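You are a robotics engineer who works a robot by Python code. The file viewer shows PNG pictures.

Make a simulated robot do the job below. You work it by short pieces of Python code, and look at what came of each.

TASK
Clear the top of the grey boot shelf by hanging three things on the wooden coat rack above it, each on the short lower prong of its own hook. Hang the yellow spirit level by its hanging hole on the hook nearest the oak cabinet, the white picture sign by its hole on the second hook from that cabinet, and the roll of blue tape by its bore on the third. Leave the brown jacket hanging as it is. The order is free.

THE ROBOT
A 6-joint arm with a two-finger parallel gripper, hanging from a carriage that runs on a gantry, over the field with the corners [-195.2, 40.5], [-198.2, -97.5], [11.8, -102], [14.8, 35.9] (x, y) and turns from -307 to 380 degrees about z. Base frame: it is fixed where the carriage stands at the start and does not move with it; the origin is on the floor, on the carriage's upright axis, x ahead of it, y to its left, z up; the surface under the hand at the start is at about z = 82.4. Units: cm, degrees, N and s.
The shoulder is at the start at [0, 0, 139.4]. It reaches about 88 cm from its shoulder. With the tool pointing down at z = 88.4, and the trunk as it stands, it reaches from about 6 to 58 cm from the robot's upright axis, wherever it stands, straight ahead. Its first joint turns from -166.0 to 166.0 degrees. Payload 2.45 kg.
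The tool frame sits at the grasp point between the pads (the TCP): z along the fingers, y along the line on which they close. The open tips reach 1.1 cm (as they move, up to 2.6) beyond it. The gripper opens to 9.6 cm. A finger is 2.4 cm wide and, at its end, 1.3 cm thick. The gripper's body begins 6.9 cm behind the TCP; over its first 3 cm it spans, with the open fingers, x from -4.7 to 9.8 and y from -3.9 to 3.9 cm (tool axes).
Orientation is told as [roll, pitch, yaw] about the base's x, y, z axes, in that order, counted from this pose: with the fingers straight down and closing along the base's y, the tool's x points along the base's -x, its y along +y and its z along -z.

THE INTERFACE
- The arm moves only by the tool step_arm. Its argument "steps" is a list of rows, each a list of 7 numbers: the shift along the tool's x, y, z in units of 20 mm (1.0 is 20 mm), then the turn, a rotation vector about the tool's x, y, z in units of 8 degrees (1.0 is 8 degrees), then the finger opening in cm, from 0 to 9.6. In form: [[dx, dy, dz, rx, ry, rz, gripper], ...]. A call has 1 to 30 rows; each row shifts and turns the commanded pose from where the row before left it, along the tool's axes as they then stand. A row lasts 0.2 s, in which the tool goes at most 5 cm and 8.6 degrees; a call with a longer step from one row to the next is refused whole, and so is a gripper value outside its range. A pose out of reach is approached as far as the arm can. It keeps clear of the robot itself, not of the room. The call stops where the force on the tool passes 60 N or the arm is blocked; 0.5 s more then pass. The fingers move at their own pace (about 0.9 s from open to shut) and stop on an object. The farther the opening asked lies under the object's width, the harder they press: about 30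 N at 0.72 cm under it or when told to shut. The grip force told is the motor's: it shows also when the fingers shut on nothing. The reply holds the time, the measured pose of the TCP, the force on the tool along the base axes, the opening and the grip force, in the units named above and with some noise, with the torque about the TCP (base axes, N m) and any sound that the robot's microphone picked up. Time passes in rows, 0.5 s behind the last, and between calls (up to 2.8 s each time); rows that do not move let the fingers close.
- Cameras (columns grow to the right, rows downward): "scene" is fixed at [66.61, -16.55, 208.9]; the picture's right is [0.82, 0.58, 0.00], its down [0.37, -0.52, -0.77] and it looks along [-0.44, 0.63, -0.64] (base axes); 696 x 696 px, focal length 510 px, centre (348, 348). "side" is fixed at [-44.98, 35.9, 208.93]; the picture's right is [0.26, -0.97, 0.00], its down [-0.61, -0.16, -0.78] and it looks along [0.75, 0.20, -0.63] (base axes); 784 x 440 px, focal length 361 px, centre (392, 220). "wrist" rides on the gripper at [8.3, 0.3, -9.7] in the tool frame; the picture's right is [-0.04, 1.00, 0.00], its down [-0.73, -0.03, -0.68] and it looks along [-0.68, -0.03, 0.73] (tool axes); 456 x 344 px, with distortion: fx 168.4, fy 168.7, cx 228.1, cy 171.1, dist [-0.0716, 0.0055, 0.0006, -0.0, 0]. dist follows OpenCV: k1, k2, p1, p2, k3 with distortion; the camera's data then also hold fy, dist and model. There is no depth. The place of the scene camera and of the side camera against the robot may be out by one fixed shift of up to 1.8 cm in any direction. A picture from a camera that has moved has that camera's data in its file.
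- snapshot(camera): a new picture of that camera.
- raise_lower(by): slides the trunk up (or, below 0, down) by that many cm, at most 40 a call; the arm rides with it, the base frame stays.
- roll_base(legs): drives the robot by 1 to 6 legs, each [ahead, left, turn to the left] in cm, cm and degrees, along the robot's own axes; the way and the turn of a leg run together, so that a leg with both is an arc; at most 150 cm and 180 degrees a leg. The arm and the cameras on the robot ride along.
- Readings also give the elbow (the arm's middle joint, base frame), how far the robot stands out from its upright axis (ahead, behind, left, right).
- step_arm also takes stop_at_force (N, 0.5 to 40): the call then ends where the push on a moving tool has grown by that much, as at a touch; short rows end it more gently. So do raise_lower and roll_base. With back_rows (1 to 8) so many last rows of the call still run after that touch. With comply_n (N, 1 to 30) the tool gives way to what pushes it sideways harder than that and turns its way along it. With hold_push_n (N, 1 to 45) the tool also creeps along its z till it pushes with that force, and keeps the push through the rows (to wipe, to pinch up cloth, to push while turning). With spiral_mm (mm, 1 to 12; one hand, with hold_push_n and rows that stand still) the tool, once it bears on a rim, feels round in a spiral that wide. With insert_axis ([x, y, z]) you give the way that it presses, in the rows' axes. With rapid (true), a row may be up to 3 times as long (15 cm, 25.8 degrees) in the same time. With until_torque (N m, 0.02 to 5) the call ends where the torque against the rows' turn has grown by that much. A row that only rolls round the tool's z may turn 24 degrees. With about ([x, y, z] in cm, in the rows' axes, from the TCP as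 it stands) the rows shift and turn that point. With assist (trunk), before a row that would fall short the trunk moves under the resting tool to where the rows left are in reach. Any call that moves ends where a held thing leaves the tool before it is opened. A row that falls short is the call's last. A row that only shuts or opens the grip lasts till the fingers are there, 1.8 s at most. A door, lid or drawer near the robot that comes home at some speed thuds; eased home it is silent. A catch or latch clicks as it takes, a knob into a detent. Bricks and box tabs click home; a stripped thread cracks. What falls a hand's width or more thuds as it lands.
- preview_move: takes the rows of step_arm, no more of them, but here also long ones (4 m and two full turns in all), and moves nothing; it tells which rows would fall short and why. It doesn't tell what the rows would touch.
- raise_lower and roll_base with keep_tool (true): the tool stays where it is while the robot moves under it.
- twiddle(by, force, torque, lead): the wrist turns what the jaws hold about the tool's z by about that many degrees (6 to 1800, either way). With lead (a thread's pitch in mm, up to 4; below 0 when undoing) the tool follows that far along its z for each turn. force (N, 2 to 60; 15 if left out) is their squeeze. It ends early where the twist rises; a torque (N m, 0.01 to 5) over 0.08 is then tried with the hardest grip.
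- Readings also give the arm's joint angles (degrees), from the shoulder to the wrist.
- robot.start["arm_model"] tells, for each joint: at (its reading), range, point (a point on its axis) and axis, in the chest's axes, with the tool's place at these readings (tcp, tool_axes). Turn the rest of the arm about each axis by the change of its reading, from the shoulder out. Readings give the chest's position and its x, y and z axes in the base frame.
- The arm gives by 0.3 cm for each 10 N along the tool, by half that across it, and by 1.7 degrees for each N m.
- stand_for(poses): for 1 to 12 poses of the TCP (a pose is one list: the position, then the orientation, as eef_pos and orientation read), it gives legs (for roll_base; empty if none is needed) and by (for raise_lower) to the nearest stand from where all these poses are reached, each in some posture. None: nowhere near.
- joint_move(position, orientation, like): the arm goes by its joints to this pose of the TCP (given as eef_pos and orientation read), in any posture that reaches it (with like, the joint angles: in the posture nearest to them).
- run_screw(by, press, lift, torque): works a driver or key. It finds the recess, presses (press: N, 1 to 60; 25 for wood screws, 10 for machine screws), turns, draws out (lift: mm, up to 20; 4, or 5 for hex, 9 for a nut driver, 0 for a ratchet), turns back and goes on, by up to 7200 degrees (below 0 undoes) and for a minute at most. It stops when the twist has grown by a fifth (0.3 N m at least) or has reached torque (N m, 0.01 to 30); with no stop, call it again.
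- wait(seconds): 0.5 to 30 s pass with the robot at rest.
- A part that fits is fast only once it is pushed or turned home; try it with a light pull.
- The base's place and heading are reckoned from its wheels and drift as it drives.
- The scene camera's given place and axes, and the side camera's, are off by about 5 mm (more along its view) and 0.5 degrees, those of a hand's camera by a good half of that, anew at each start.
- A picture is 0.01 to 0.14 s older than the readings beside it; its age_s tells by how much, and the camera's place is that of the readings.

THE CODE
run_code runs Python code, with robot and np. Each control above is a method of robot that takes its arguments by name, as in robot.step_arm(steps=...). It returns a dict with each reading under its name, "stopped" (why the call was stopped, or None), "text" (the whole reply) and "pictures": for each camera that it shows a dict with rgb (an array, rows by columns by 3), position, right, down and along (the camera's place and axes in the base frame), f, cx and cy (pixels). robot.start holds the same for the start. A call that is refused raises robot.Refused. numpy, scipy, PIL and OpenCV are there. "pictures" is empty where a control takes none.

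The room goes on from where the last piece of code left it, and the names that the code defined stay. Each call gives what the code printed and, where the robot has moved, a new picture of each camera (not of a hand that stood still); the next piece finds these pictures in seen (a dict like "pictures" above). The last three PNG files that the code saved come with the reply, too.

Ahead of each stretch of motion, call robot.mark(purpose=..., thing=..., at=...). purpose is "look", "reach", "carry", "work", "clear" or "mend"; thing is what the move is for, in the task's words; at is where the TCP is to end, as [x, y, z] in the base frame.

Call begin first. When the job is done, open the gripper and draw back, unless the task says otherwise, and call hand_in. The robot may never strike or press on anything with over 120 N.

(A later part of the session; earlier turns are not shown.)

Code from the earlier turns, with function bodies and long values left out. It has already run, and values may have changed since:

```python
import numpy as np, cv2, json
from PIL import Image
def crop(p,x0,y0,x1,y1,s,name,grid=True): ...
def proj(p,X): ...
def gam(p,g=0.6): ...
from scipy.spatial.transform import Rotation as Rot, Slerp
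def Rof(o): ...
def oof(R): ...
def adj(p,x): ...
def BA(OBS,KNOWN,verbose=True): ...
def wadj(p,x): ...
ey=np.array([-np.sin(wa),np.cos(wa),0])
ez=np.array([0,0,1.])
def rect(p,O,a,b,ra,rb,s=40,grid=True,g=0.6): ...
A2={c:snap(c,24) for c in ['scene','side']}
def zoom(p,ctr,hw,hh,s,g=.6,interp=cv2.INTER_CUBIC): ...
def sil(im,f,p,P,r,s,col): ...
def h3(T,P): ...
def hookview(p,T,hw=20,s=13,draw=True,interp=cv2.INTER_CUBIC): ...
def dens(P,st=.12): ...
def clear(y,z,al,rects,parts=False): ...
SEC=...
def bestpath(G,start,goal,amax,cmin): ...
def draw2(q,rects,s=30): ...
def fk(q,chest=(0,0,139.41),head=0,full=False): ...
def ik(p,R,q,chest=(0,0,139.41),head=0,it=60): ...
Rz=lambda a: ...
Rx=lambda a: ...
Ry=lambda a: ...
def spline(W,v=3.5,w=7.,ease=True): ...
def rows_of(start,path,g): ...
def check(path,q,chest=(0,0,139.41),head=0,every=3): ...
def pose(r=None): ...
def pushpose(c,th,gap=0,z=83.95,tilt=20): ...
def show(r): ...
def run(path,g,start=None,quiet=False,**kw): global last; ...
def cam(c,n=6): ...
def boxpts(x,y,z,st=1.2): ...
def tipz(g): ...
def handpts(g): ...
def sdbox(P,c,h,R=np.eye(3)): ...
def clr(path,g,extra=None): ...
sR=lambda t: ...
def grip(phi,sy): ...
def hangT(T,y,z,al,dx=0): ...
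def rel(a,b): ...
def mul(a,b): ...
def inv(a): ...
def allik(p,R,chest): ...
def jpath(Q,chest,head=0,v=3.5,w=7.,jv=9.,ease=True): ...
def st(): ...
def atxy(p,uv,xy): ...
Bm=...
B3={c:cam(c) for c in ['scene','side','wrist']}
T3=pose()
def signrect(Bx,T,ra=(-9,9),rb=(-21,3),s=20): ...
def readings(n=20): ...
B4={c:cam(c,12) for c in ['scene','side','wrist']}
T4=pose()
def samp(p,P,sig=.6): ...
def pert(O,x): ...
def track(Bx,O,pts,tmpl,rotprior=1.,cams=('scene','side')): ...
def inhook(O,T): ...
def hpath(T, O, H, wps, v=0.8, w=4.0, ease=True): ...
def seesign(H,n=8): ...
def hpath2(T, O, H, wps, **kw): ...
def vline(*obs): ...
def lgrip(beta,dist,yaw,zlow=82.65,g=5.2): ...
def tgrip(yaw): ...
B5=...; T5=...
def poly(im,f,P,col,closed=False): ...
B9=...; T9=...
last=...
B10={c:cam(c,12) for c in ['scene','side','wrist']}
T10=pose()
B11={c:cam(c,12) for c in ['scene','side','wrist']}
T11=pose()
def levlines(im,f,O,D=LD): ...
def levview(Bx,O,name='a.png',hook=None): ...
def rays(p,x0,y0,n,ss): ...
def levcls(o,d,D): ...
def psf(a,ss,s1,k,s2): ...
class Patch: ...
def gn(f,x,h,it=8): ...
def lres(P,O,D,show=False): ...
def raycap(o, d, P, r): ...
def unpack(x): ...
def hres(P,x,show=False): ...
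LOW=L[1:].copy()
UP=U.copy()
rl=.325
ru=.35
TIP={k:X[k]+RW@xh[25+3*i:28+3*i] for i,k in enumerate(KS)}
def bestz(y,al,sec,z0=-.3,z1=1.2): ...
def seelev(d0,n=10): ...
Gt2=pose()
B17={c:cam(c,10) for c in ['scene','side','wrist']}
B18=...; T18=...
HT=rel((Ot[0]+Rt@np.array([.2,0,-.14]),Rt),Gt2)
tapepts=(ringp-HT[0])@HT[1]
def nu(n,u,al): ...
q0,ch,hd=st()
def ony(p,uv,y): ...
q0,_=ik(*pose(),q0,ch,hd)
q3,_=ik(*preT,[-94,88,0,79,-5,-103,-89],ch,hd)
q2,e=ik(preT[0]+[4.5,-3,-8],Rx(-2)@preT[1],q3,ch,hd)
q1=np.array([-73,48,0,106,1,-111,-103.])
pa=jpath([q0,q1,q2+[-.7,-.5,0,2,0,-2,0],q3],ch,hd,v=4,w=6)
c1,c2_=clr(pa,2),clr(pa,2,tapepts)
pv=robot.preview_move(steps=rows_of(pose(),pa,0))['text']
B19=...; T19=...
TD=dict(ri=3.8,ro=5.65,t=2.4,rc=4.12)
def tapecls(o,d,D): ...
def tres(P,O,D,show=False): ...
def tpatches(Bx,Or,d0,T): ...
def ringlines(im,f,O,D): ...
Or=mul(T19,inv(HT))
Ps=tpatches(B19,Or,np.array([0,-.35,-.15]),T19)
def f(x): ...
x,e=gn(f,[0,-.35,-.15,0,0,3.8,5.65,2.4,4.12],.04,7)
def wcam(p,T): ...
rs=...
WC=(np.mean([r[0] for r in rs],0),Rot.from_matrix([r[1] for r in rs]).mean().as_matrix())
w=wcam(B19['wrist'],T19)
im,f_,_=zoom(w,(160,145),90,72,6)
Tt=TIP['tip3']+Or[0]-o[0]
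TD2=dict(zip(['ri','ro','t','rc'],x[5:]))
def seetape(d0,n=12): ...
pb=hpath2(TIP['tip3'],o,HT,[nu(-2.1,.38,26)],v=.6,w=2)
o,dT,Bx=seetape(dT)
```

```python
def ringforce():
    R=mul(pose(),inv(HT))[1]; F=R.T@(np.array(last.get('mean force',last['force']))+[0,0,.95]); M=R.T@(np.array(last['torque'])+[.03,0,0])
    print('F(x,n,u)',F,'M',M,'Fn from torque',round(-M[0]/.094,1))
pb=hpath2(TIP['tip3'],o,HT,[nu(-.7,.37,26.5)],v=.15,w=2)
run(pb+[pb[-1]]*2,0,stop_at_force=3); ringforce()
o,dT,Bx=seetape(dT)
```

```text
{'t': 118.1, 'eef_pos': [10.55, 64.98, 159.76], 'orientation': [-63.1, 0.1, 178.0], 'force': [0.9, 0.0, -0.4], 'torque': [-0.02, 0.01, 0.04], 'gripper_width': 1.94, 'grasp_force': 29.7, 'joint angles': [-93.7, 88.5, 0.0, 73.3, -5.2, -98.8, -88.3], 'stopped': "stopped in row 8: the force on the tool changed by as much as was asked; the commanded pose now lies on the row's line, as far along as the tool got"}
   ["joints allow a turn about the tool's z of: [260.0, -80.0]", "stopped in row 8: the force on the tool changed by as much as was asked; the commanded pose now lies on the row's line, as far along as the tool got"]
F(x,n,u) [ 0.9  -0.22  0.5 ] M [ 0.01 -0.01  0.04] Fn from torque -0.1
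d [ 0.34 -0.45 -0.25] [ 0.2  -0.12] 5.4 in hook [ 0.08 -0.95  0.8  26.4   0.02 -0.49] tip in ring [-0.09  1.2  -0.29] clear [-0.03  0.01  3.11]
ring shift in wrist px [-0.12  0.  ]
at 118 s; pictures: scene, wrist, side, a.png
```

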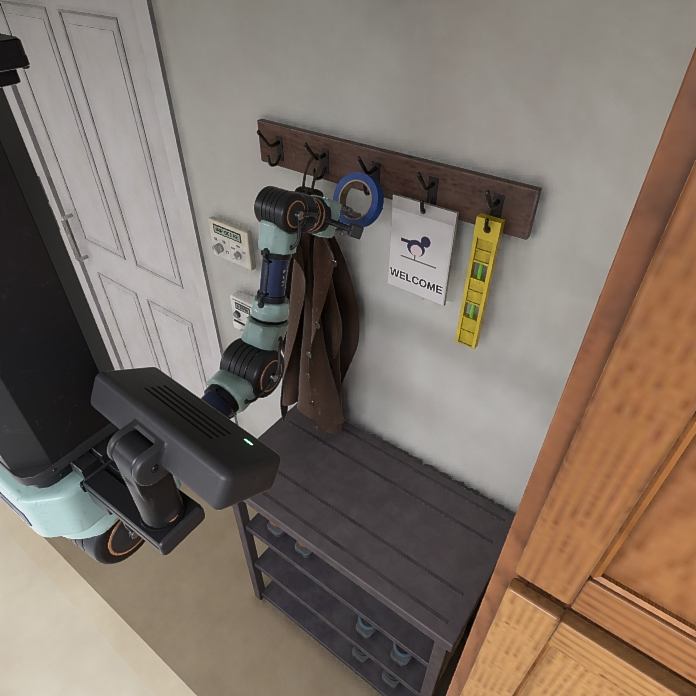

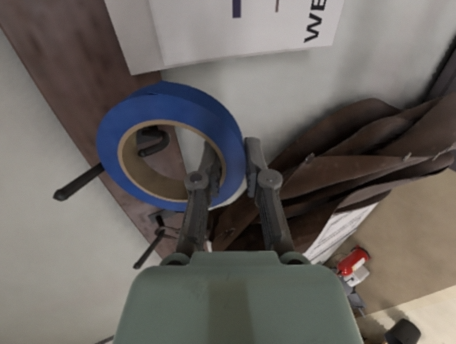

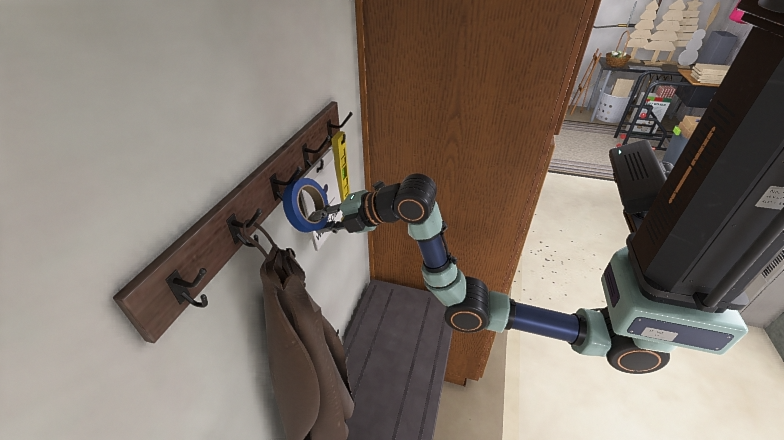

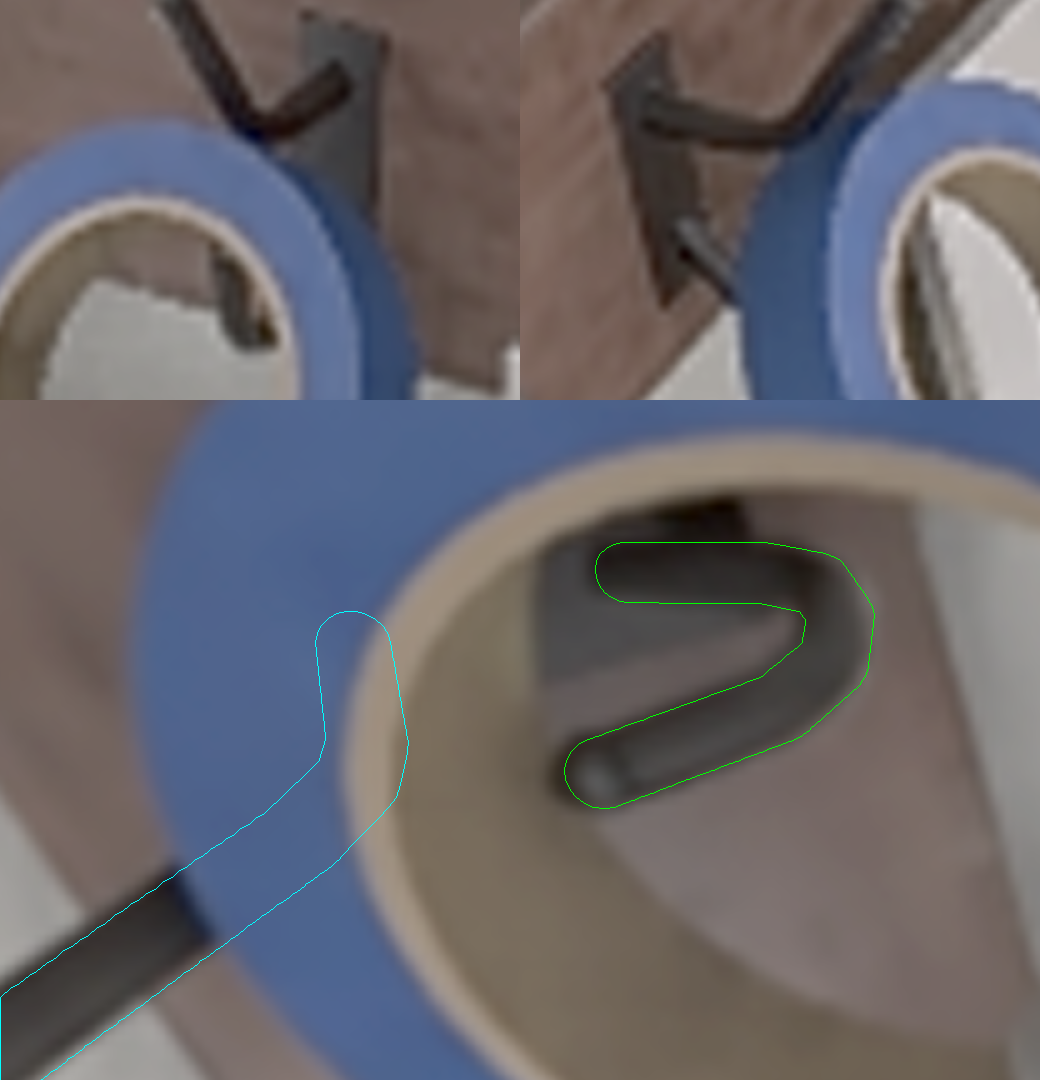

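```python
pb=hpath2(TIP['tip3'],o,HT,[nu(-.5,.28,26.5)],v=.15,w=2)
run(pb+[pb[-1]]*2,0,stop_at_force=5); ringforce()
o,dT,Bx=seetape(dT)
```

```text
{'t': 120.0, 'eef_pos': [10.46, 65.66, 159.39], 'orientation': [-63.5, -0.2, 178.6], 'force': [0.6, -1.2, -2.4], 'torque': [-0.09, -0.01, -0.02], 'gripper_width': 1.94, 'grasp_force': 29.9, 'joint angles': [-93.5, 88.2, 0.0, 72.6, -4.4, -97.3, -88.2], 'stopped': None}
   ['mean force: [0.32, -0.48, -2.37]', "joints allow a turn about the tool's z of: [260.0, -80.0]"]
F(x,n,u) [ 0.33  0.2  -1.48] M [-0.06 -0.   -0.02] Fn from torque 0.6
d [ 0.39 -0.52 -0.24] [ 0.25 -0.3 ] 5.6 in hook [-0.   -0.39  0.48 25.95  0.02 -0.  ] tip in ring [ 0.    0.56 -0.26] clear [-0.07  0.04  2.56]
ring shift in wrist px [0. 0.]
at 120 s; pictures: scene, wrist, side, a.png
```

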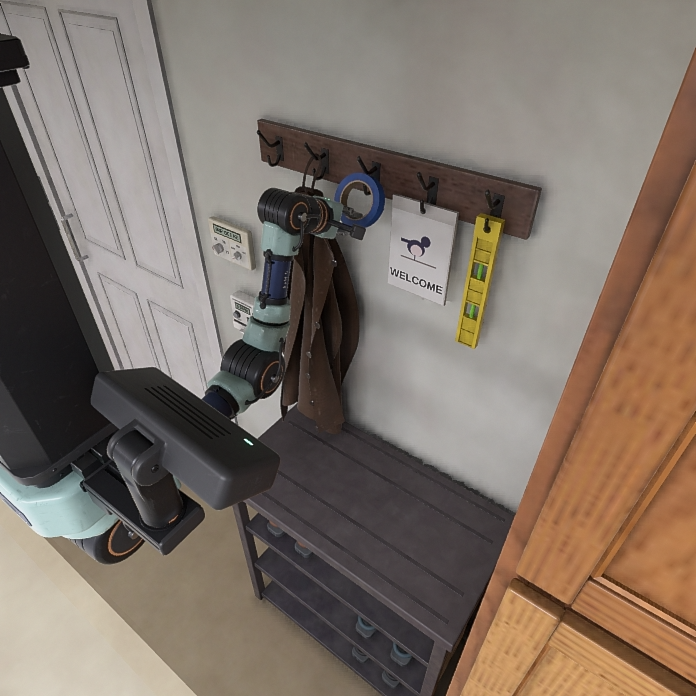

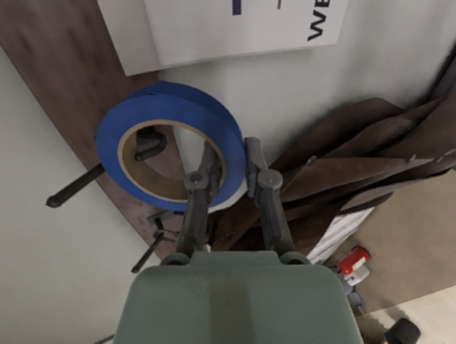

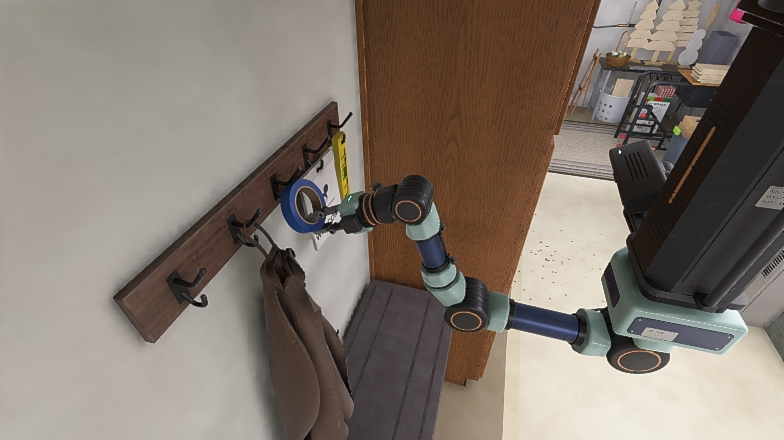

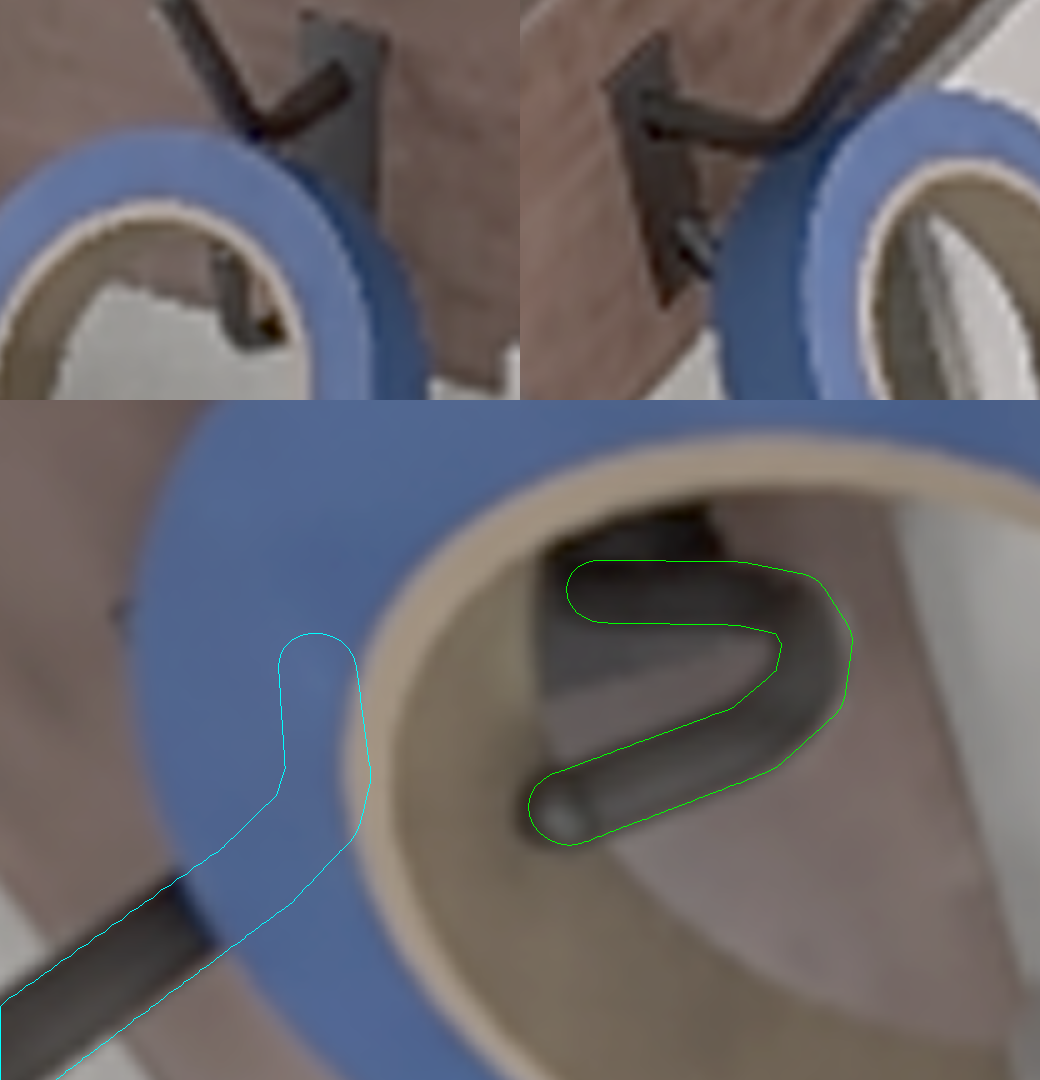

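```python
pb=hpath2(TIP['tip3'],o,HT,[nu(0,.22,26.3),nu(1.5,.2,26.3)],v=.22,w=2)
run(pb+[pb[-1]]*2,0,stop_at_force=5); ringforce()
o,dT,Bx=seetape(dT)
print([(a,np.array(clear(*a,SEC['tape'],True)).round(2).tolist()) for a in[(1.62,-.65,23),(1.72,-.8,14),(1.75,-.95,5),(1.75,-1.1,1),(1.73,-1.3,1)]])
```

```text
{'t': 123.0, 'eef_pos': [10.38, 67.54, 158.5], 'orientation': [-63.6, -0.2, 178.4], 'force': [0.4, -0.2, -1.8], 'torque': [0.0, 0.02, 0.0], 'gripper_width': 1.94, 'grasp_force': 29.9, 'joint angles': [-93.3, 88.3, 0.0, 68.6, -4.2, -93.4, -87.9], 'stopped': None}
   ['mean force: [0.38, -0.29, -1.3]', "joints allow a turn about the tool's z of: [260.0, -80.0]"]
F(x,n,u) [ 0.39 -0.1  -0.44] M [0.03 0.02 0.01] Fn from torque -0.3
d [ 0.53 -0.52 -0.25] [ 0.29 -0.32] 6.0 in hook [ 0.04  1.48 -0.42 25.81  0.11 -0.2 ] tip in ring [-0.03 -1.51 -0.27] clear [0.08 0.08 0.7 ]
ring shift in wrist px [0. 0.]
[((1.62, -0.65, 23), [0.15, 0.32, 0.61]), ((1.72, -0.8, 14), [0.15, 0.59, 0.72]), ((1.75, -0.95, 5), [0.1, 0.88, 0.94]), ((1.75, -1.1, 1), [0.07, 1.03, 1.06]), ((1.73, -1.3, 1), [0.02, 1.23, 1.08])]
at 123 s; pictures: scene, wrist, side, a.png
```

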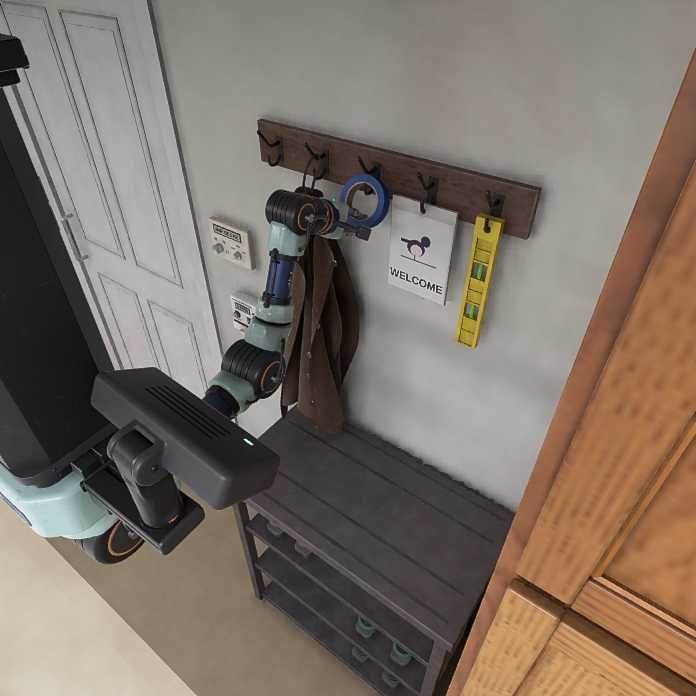

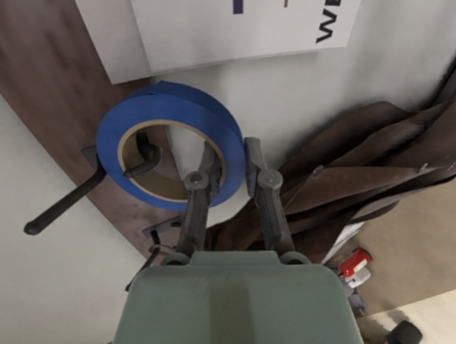

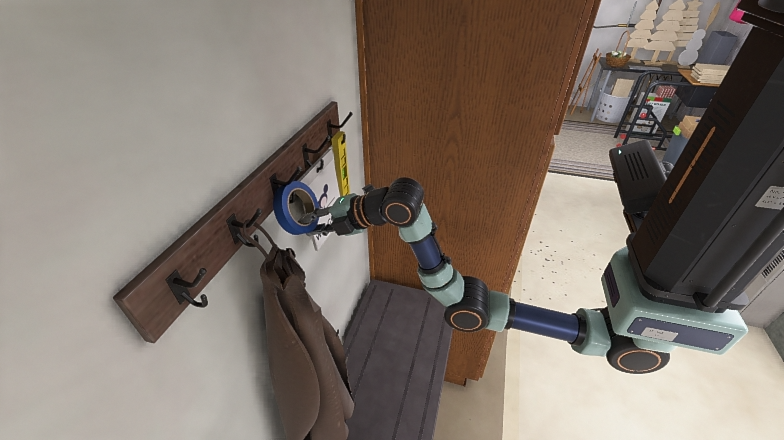

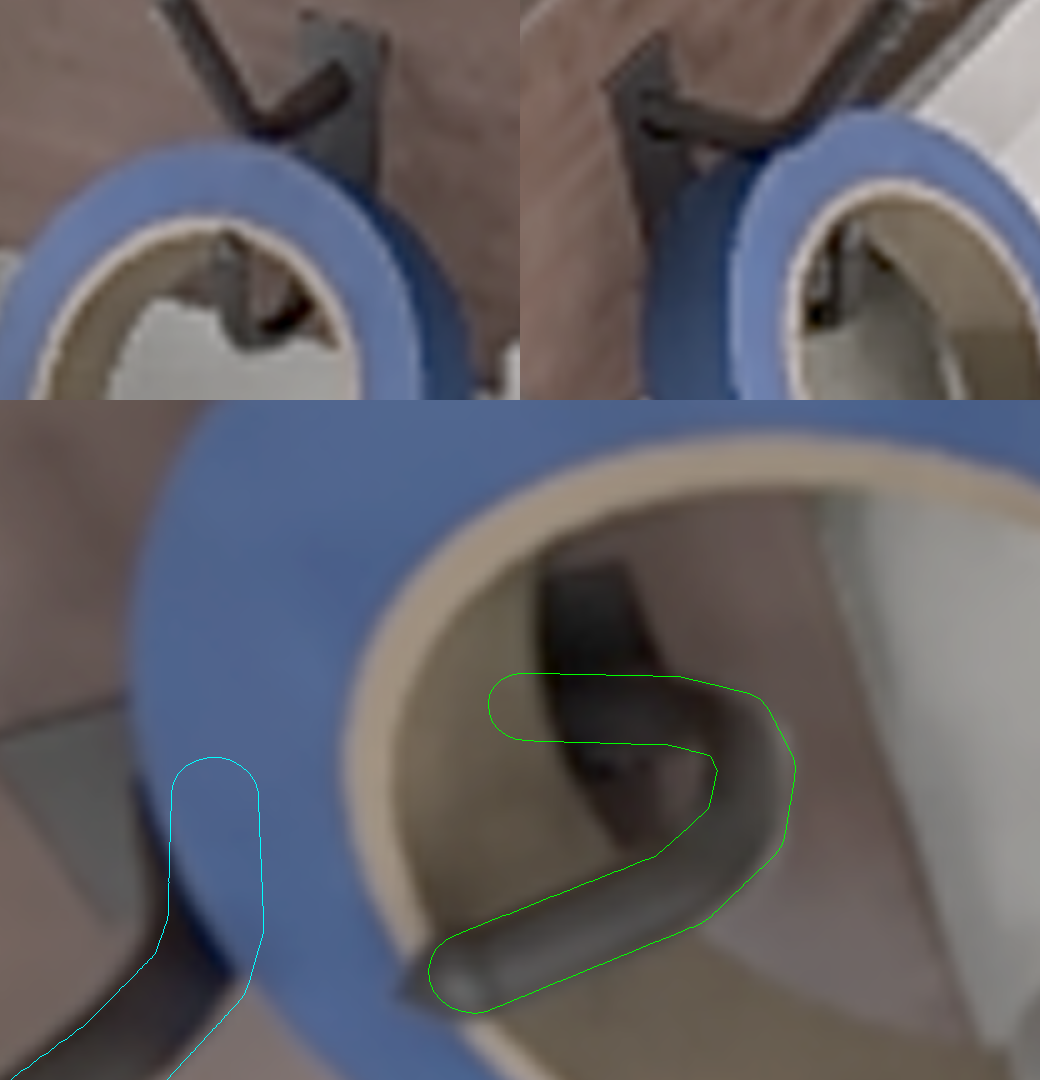

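```python
pb=hpath2(TIP['tip3'],o,HT,[(1.78,-.62,22),(1.88,-.7,12),(1.85,-.78,1)],v=.2,w=2.5)
run(pb,0,stop_at_force=4); ringforce()
o,dT,Bx=seetape(dT)
if not last['stopped']:
    pb=hpath2(TIP['tip3'],o,HT,[(1.74,-1.4,.5)],v=.15,w=2)
    run(pb+[pb[-1]]*2,0,stop_at_force=2.5); ringforce()
    o,dT,Bx=seetape(dT)
```

```text
{'t': 125.9, 'eef_pos': [10.46, 71.32, 156.75], 'orientation': [-88.5, -0.1, 178.4], 'force': [0.1, -0.5, -0.4], 'torque': [-0.03, -0.01, -0.01], 'gripper_width': 1.94, 'grasp_force': 29.7, 'joint angles': [-93.3, 72.3, 0.0, 79.7, -5.5, -63.7, -87.5], 'stopped': None}
   ["joints allow a turn about the tool's z of: [260.0, -80.0]"]
F(x,n,u) [ 0.11 -0.51  0.54] M [ 0.   -0.01 -0.01] Fn from torque -0.0
d [ 0.47 -0.5  -0.39] [ 0.58 -0.74] 8.0 in hook [-0.06  1.87 -0.81  0.62 -0.1  -0.74] tip in ring [ 0.09 -1.88  0.79] clear [0.22 0.74 0.95]
ring shift in wrist px [0.12 0.  ]
{'t': 127.5, 'eef_pos': [10.4, 71.35, 156.54], 'orientation': [-88.6, 0.0, 178.4], 'force': [-0.1, -0.2, 0.3], 'torque': [0.01, -0.05, -0.02], 'gripper_width': 1.94, 'grasp_force': 29.8, 'joint angles': [-93.3, 72.0, 0.0, 80.0, -5.5, -63.5, -87.5], 'stopped': "stopped in row 5: the force on the tool changed by as much as was asked; the commanded pose now lies on the row's line, as far along as the tool got"}
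   ["joints allow a turn about the tool's z of: [260.0, -80.0]", "stopped in row 5: the force on the tool changed by as much as was asked; the commanded pose now lies on the row's line, as far along as the tool got"]
F(x,n,u) [-0.09 -0.23  1.25] M [ 0.04 -0.05 -0.02] Fn from torque -0.4
d [ 0.51 -0.53 -0.34] [ 0.64 -0.69] 8.1 in hook [-0.09  1.85 -0.96  0.46 -0.2  -0.68] tip in ring [ 0.12 -1.86  0.95] clear [0.19 0.9  0.97]
ring shift in wrist px [0.25 0.  ]
at 127 s; pictures: scene, wrist, side, a.png
```

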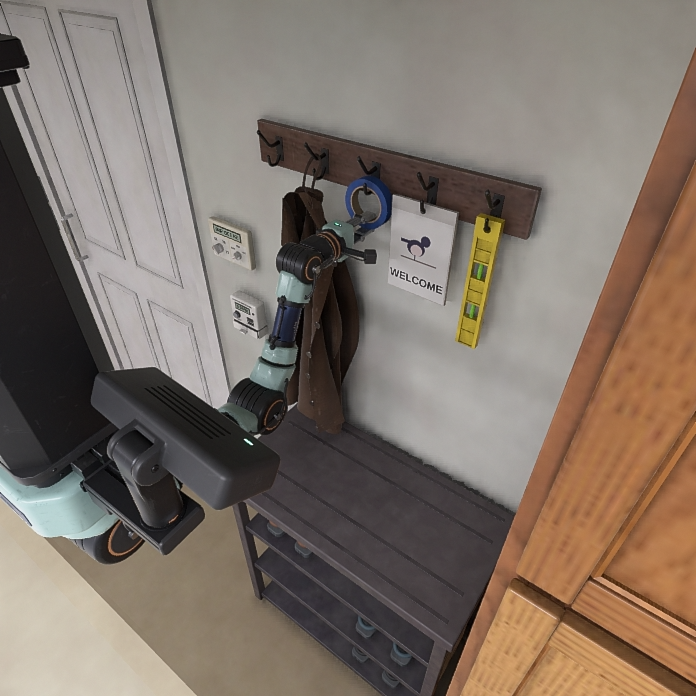

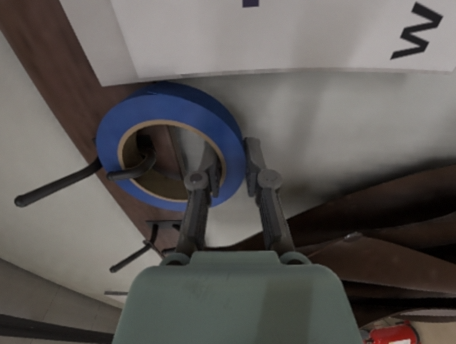

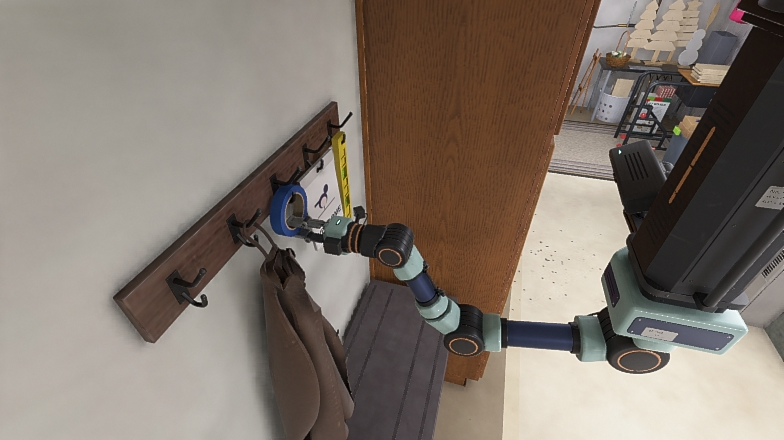

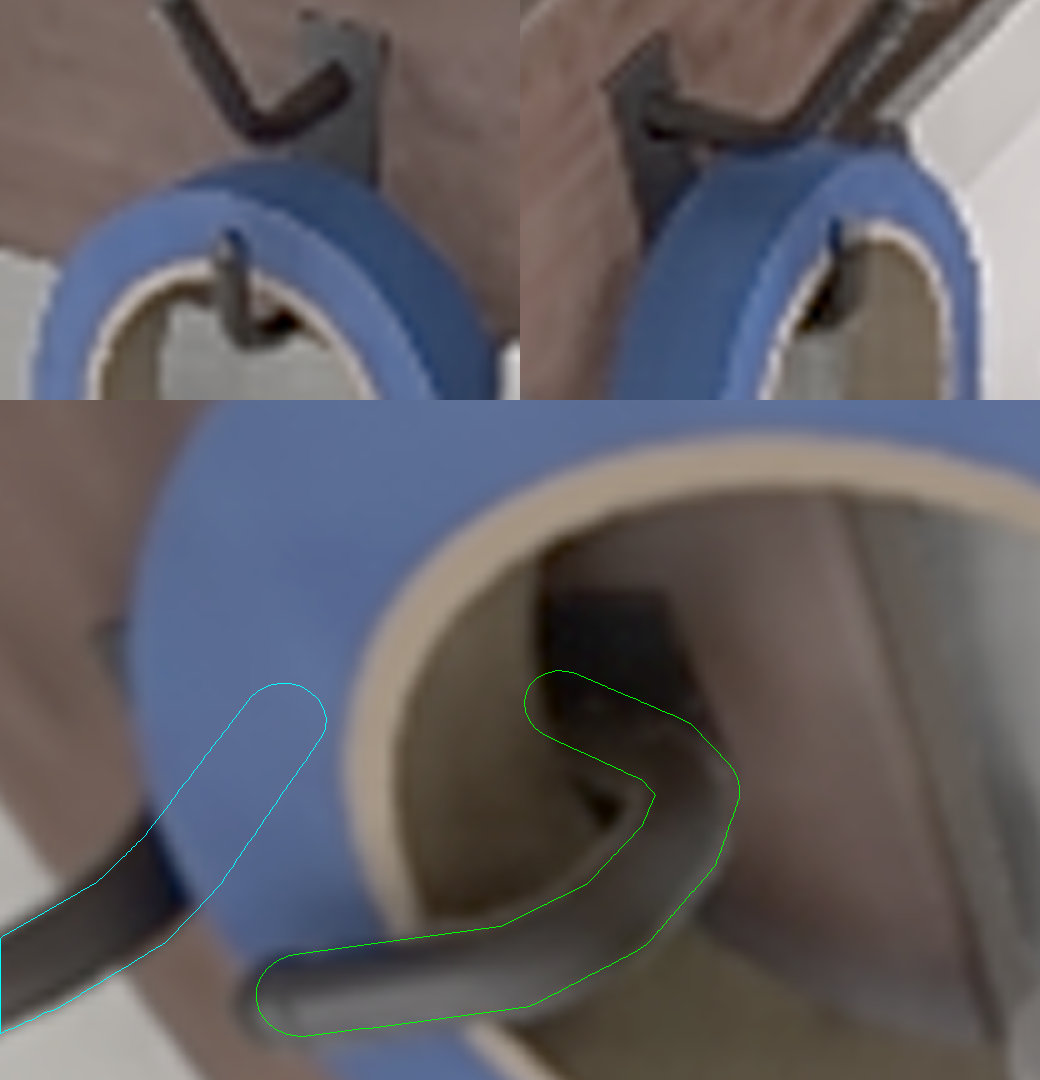

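```python
p0,Rc=pose(); pe=p0-16*ey-2*ez
out=[(p0,Rc)]*3+spline([(p0,Rc),(p0-4*ey-.2*ez,Rc),(pe,Rc)],v=3)
pv=robot.preview_move(steps=rows_of(pose(),out,4.6))['text']; print(pv)
robot.mark(purpose='clear',thing='roll of blue tape',at=pe.tolist())
run(out,np.interp(np.arange(len(out)),[0,2,6,len(out)-1],[2.8,4.6,4.6,9.6]))
last=robot.wait(seconds=3); show(last)
Bf={c:cam(c,8) for c in ['scene','side','wrist']}
crop(gam(Bf['scene'],.8),270,130,540,360,4,'a.png',False); crop(gam(Bf['side'],.8),215,95,385,275,5.5,'b.png',False)
crop(np.hstack([A2['scene']['rgb'][130:440,265:375],Bm['scene']['rgb'][130:440,265:375],B18['scene']['rgb'][130:440,265:375],Bf['scene']['rgb'][130:440,265:375]]),0,0,440,310,2.5,'c.png',False)
```

```text
every row is in reach
{'t': 131.1, 'eef_pos': [10.3, 55.54, 154.48], 'orientation': [-89.0, 0.4, 178.6], 'force': [0.0, -0.2, -0.4], 'torque': [0.01, 0.0, 0.01], 'gripper_width': 9.6, 'grasp_force': 0.1, 'joint angles': [-94.9, 59.5, 0.0, 119.7, -6.2, -90.3, -90.3], 'stopped': None}
   ["joints allow a turn about the tool's z of: [260.0, -80.0]"]
{'t': 134.1, 'eef_pos': [10.31, 55.57, 154.49], 'orientation': [-88.9, 0.4, 178.7], 'force': [0.5, -0.3, 0.0], 'torque': [0.03, -0.03, 0.04], 'gripper_width': 9.6, 'grasp_force': 0.0, 'joint angles': [-94.9, 59.6, 0.0, 119.6, -6.3, -90.3, -90.2], 'stopped': None}
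   ['mean force: [0.03, 0.02, 0.01]']
at 134 s; pictures: scene, wrist, side, a.png, b.png, c.png
```

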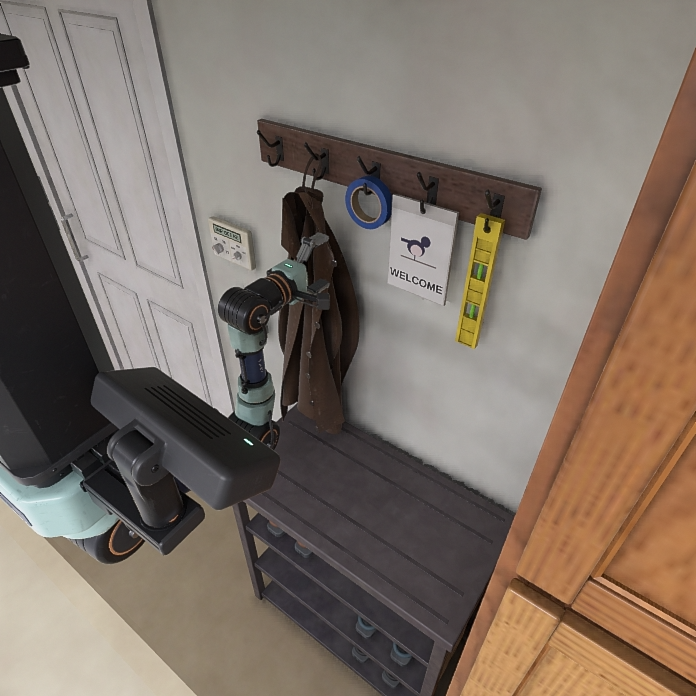

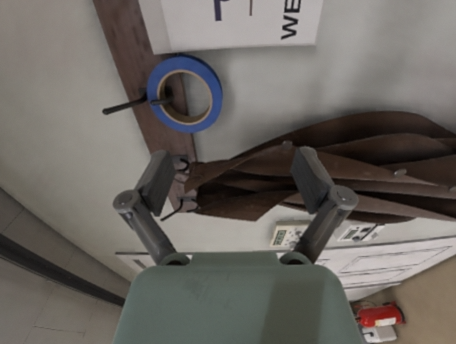

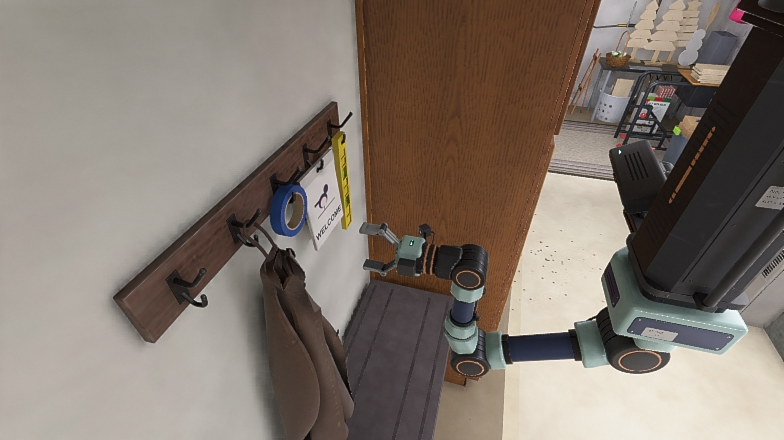

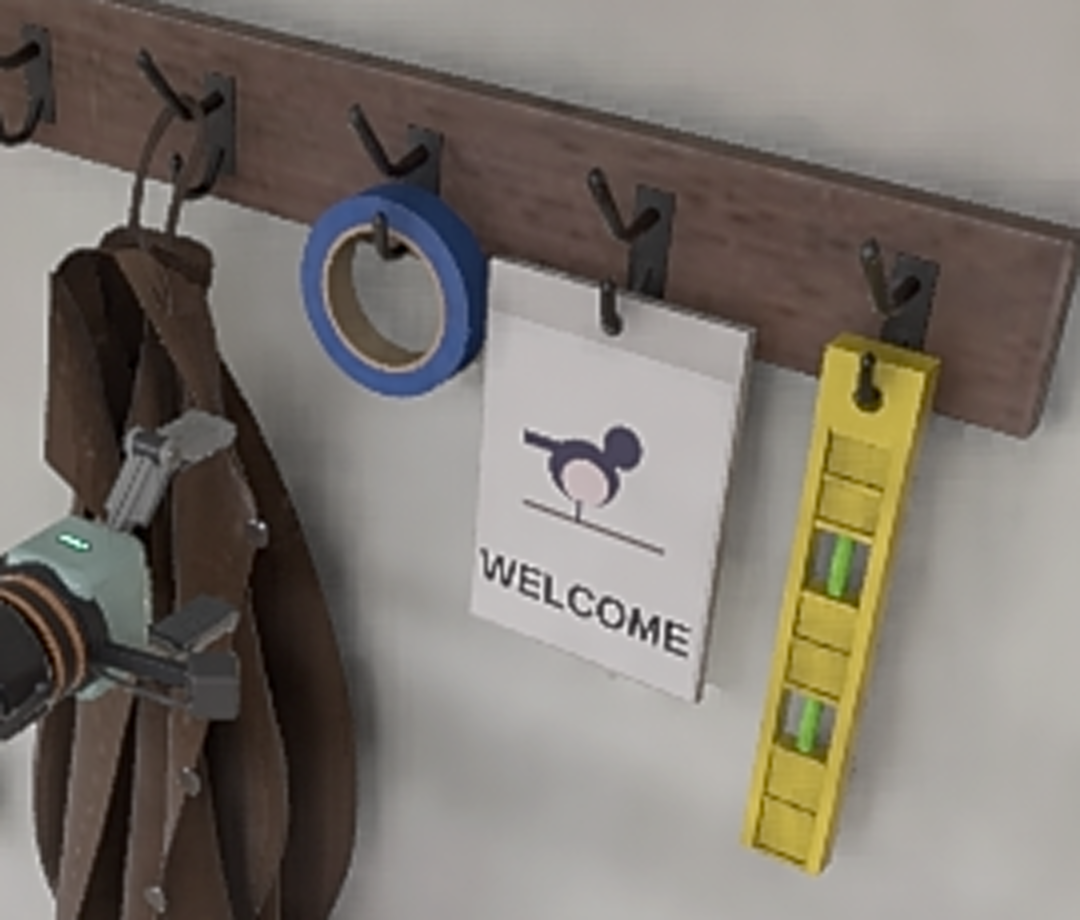

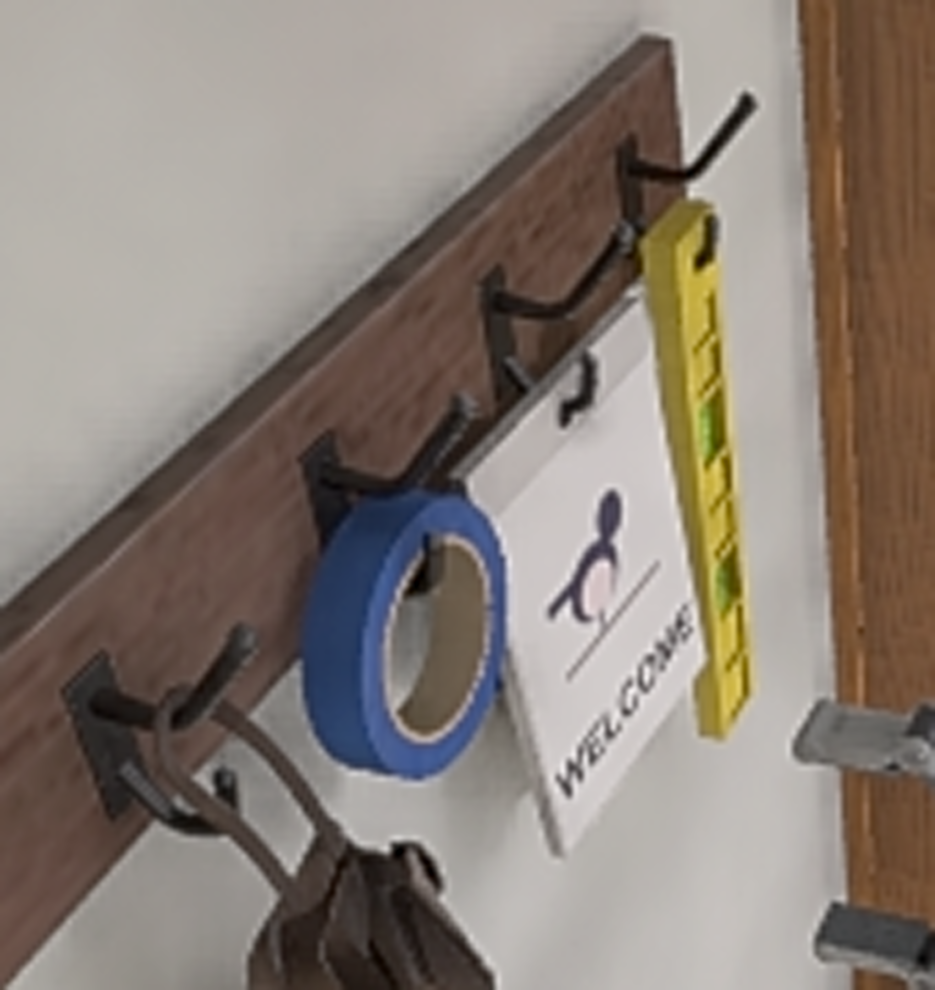

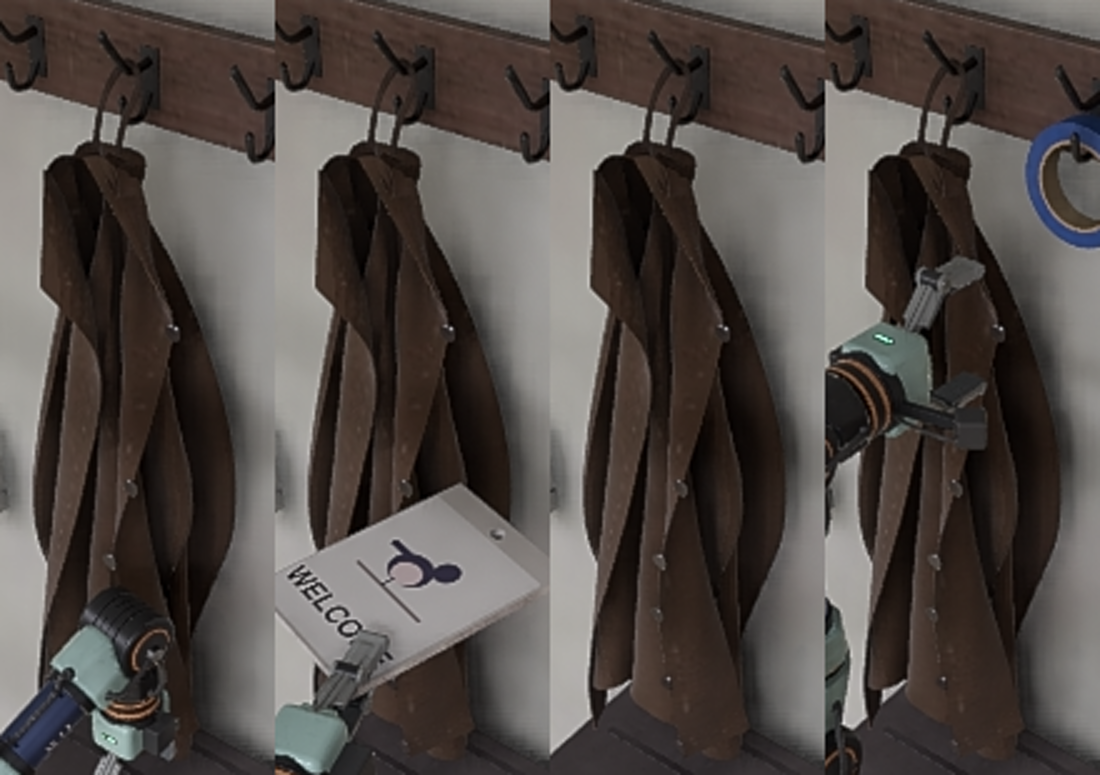

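Request:
hand_in()

```text
Handed in.
```

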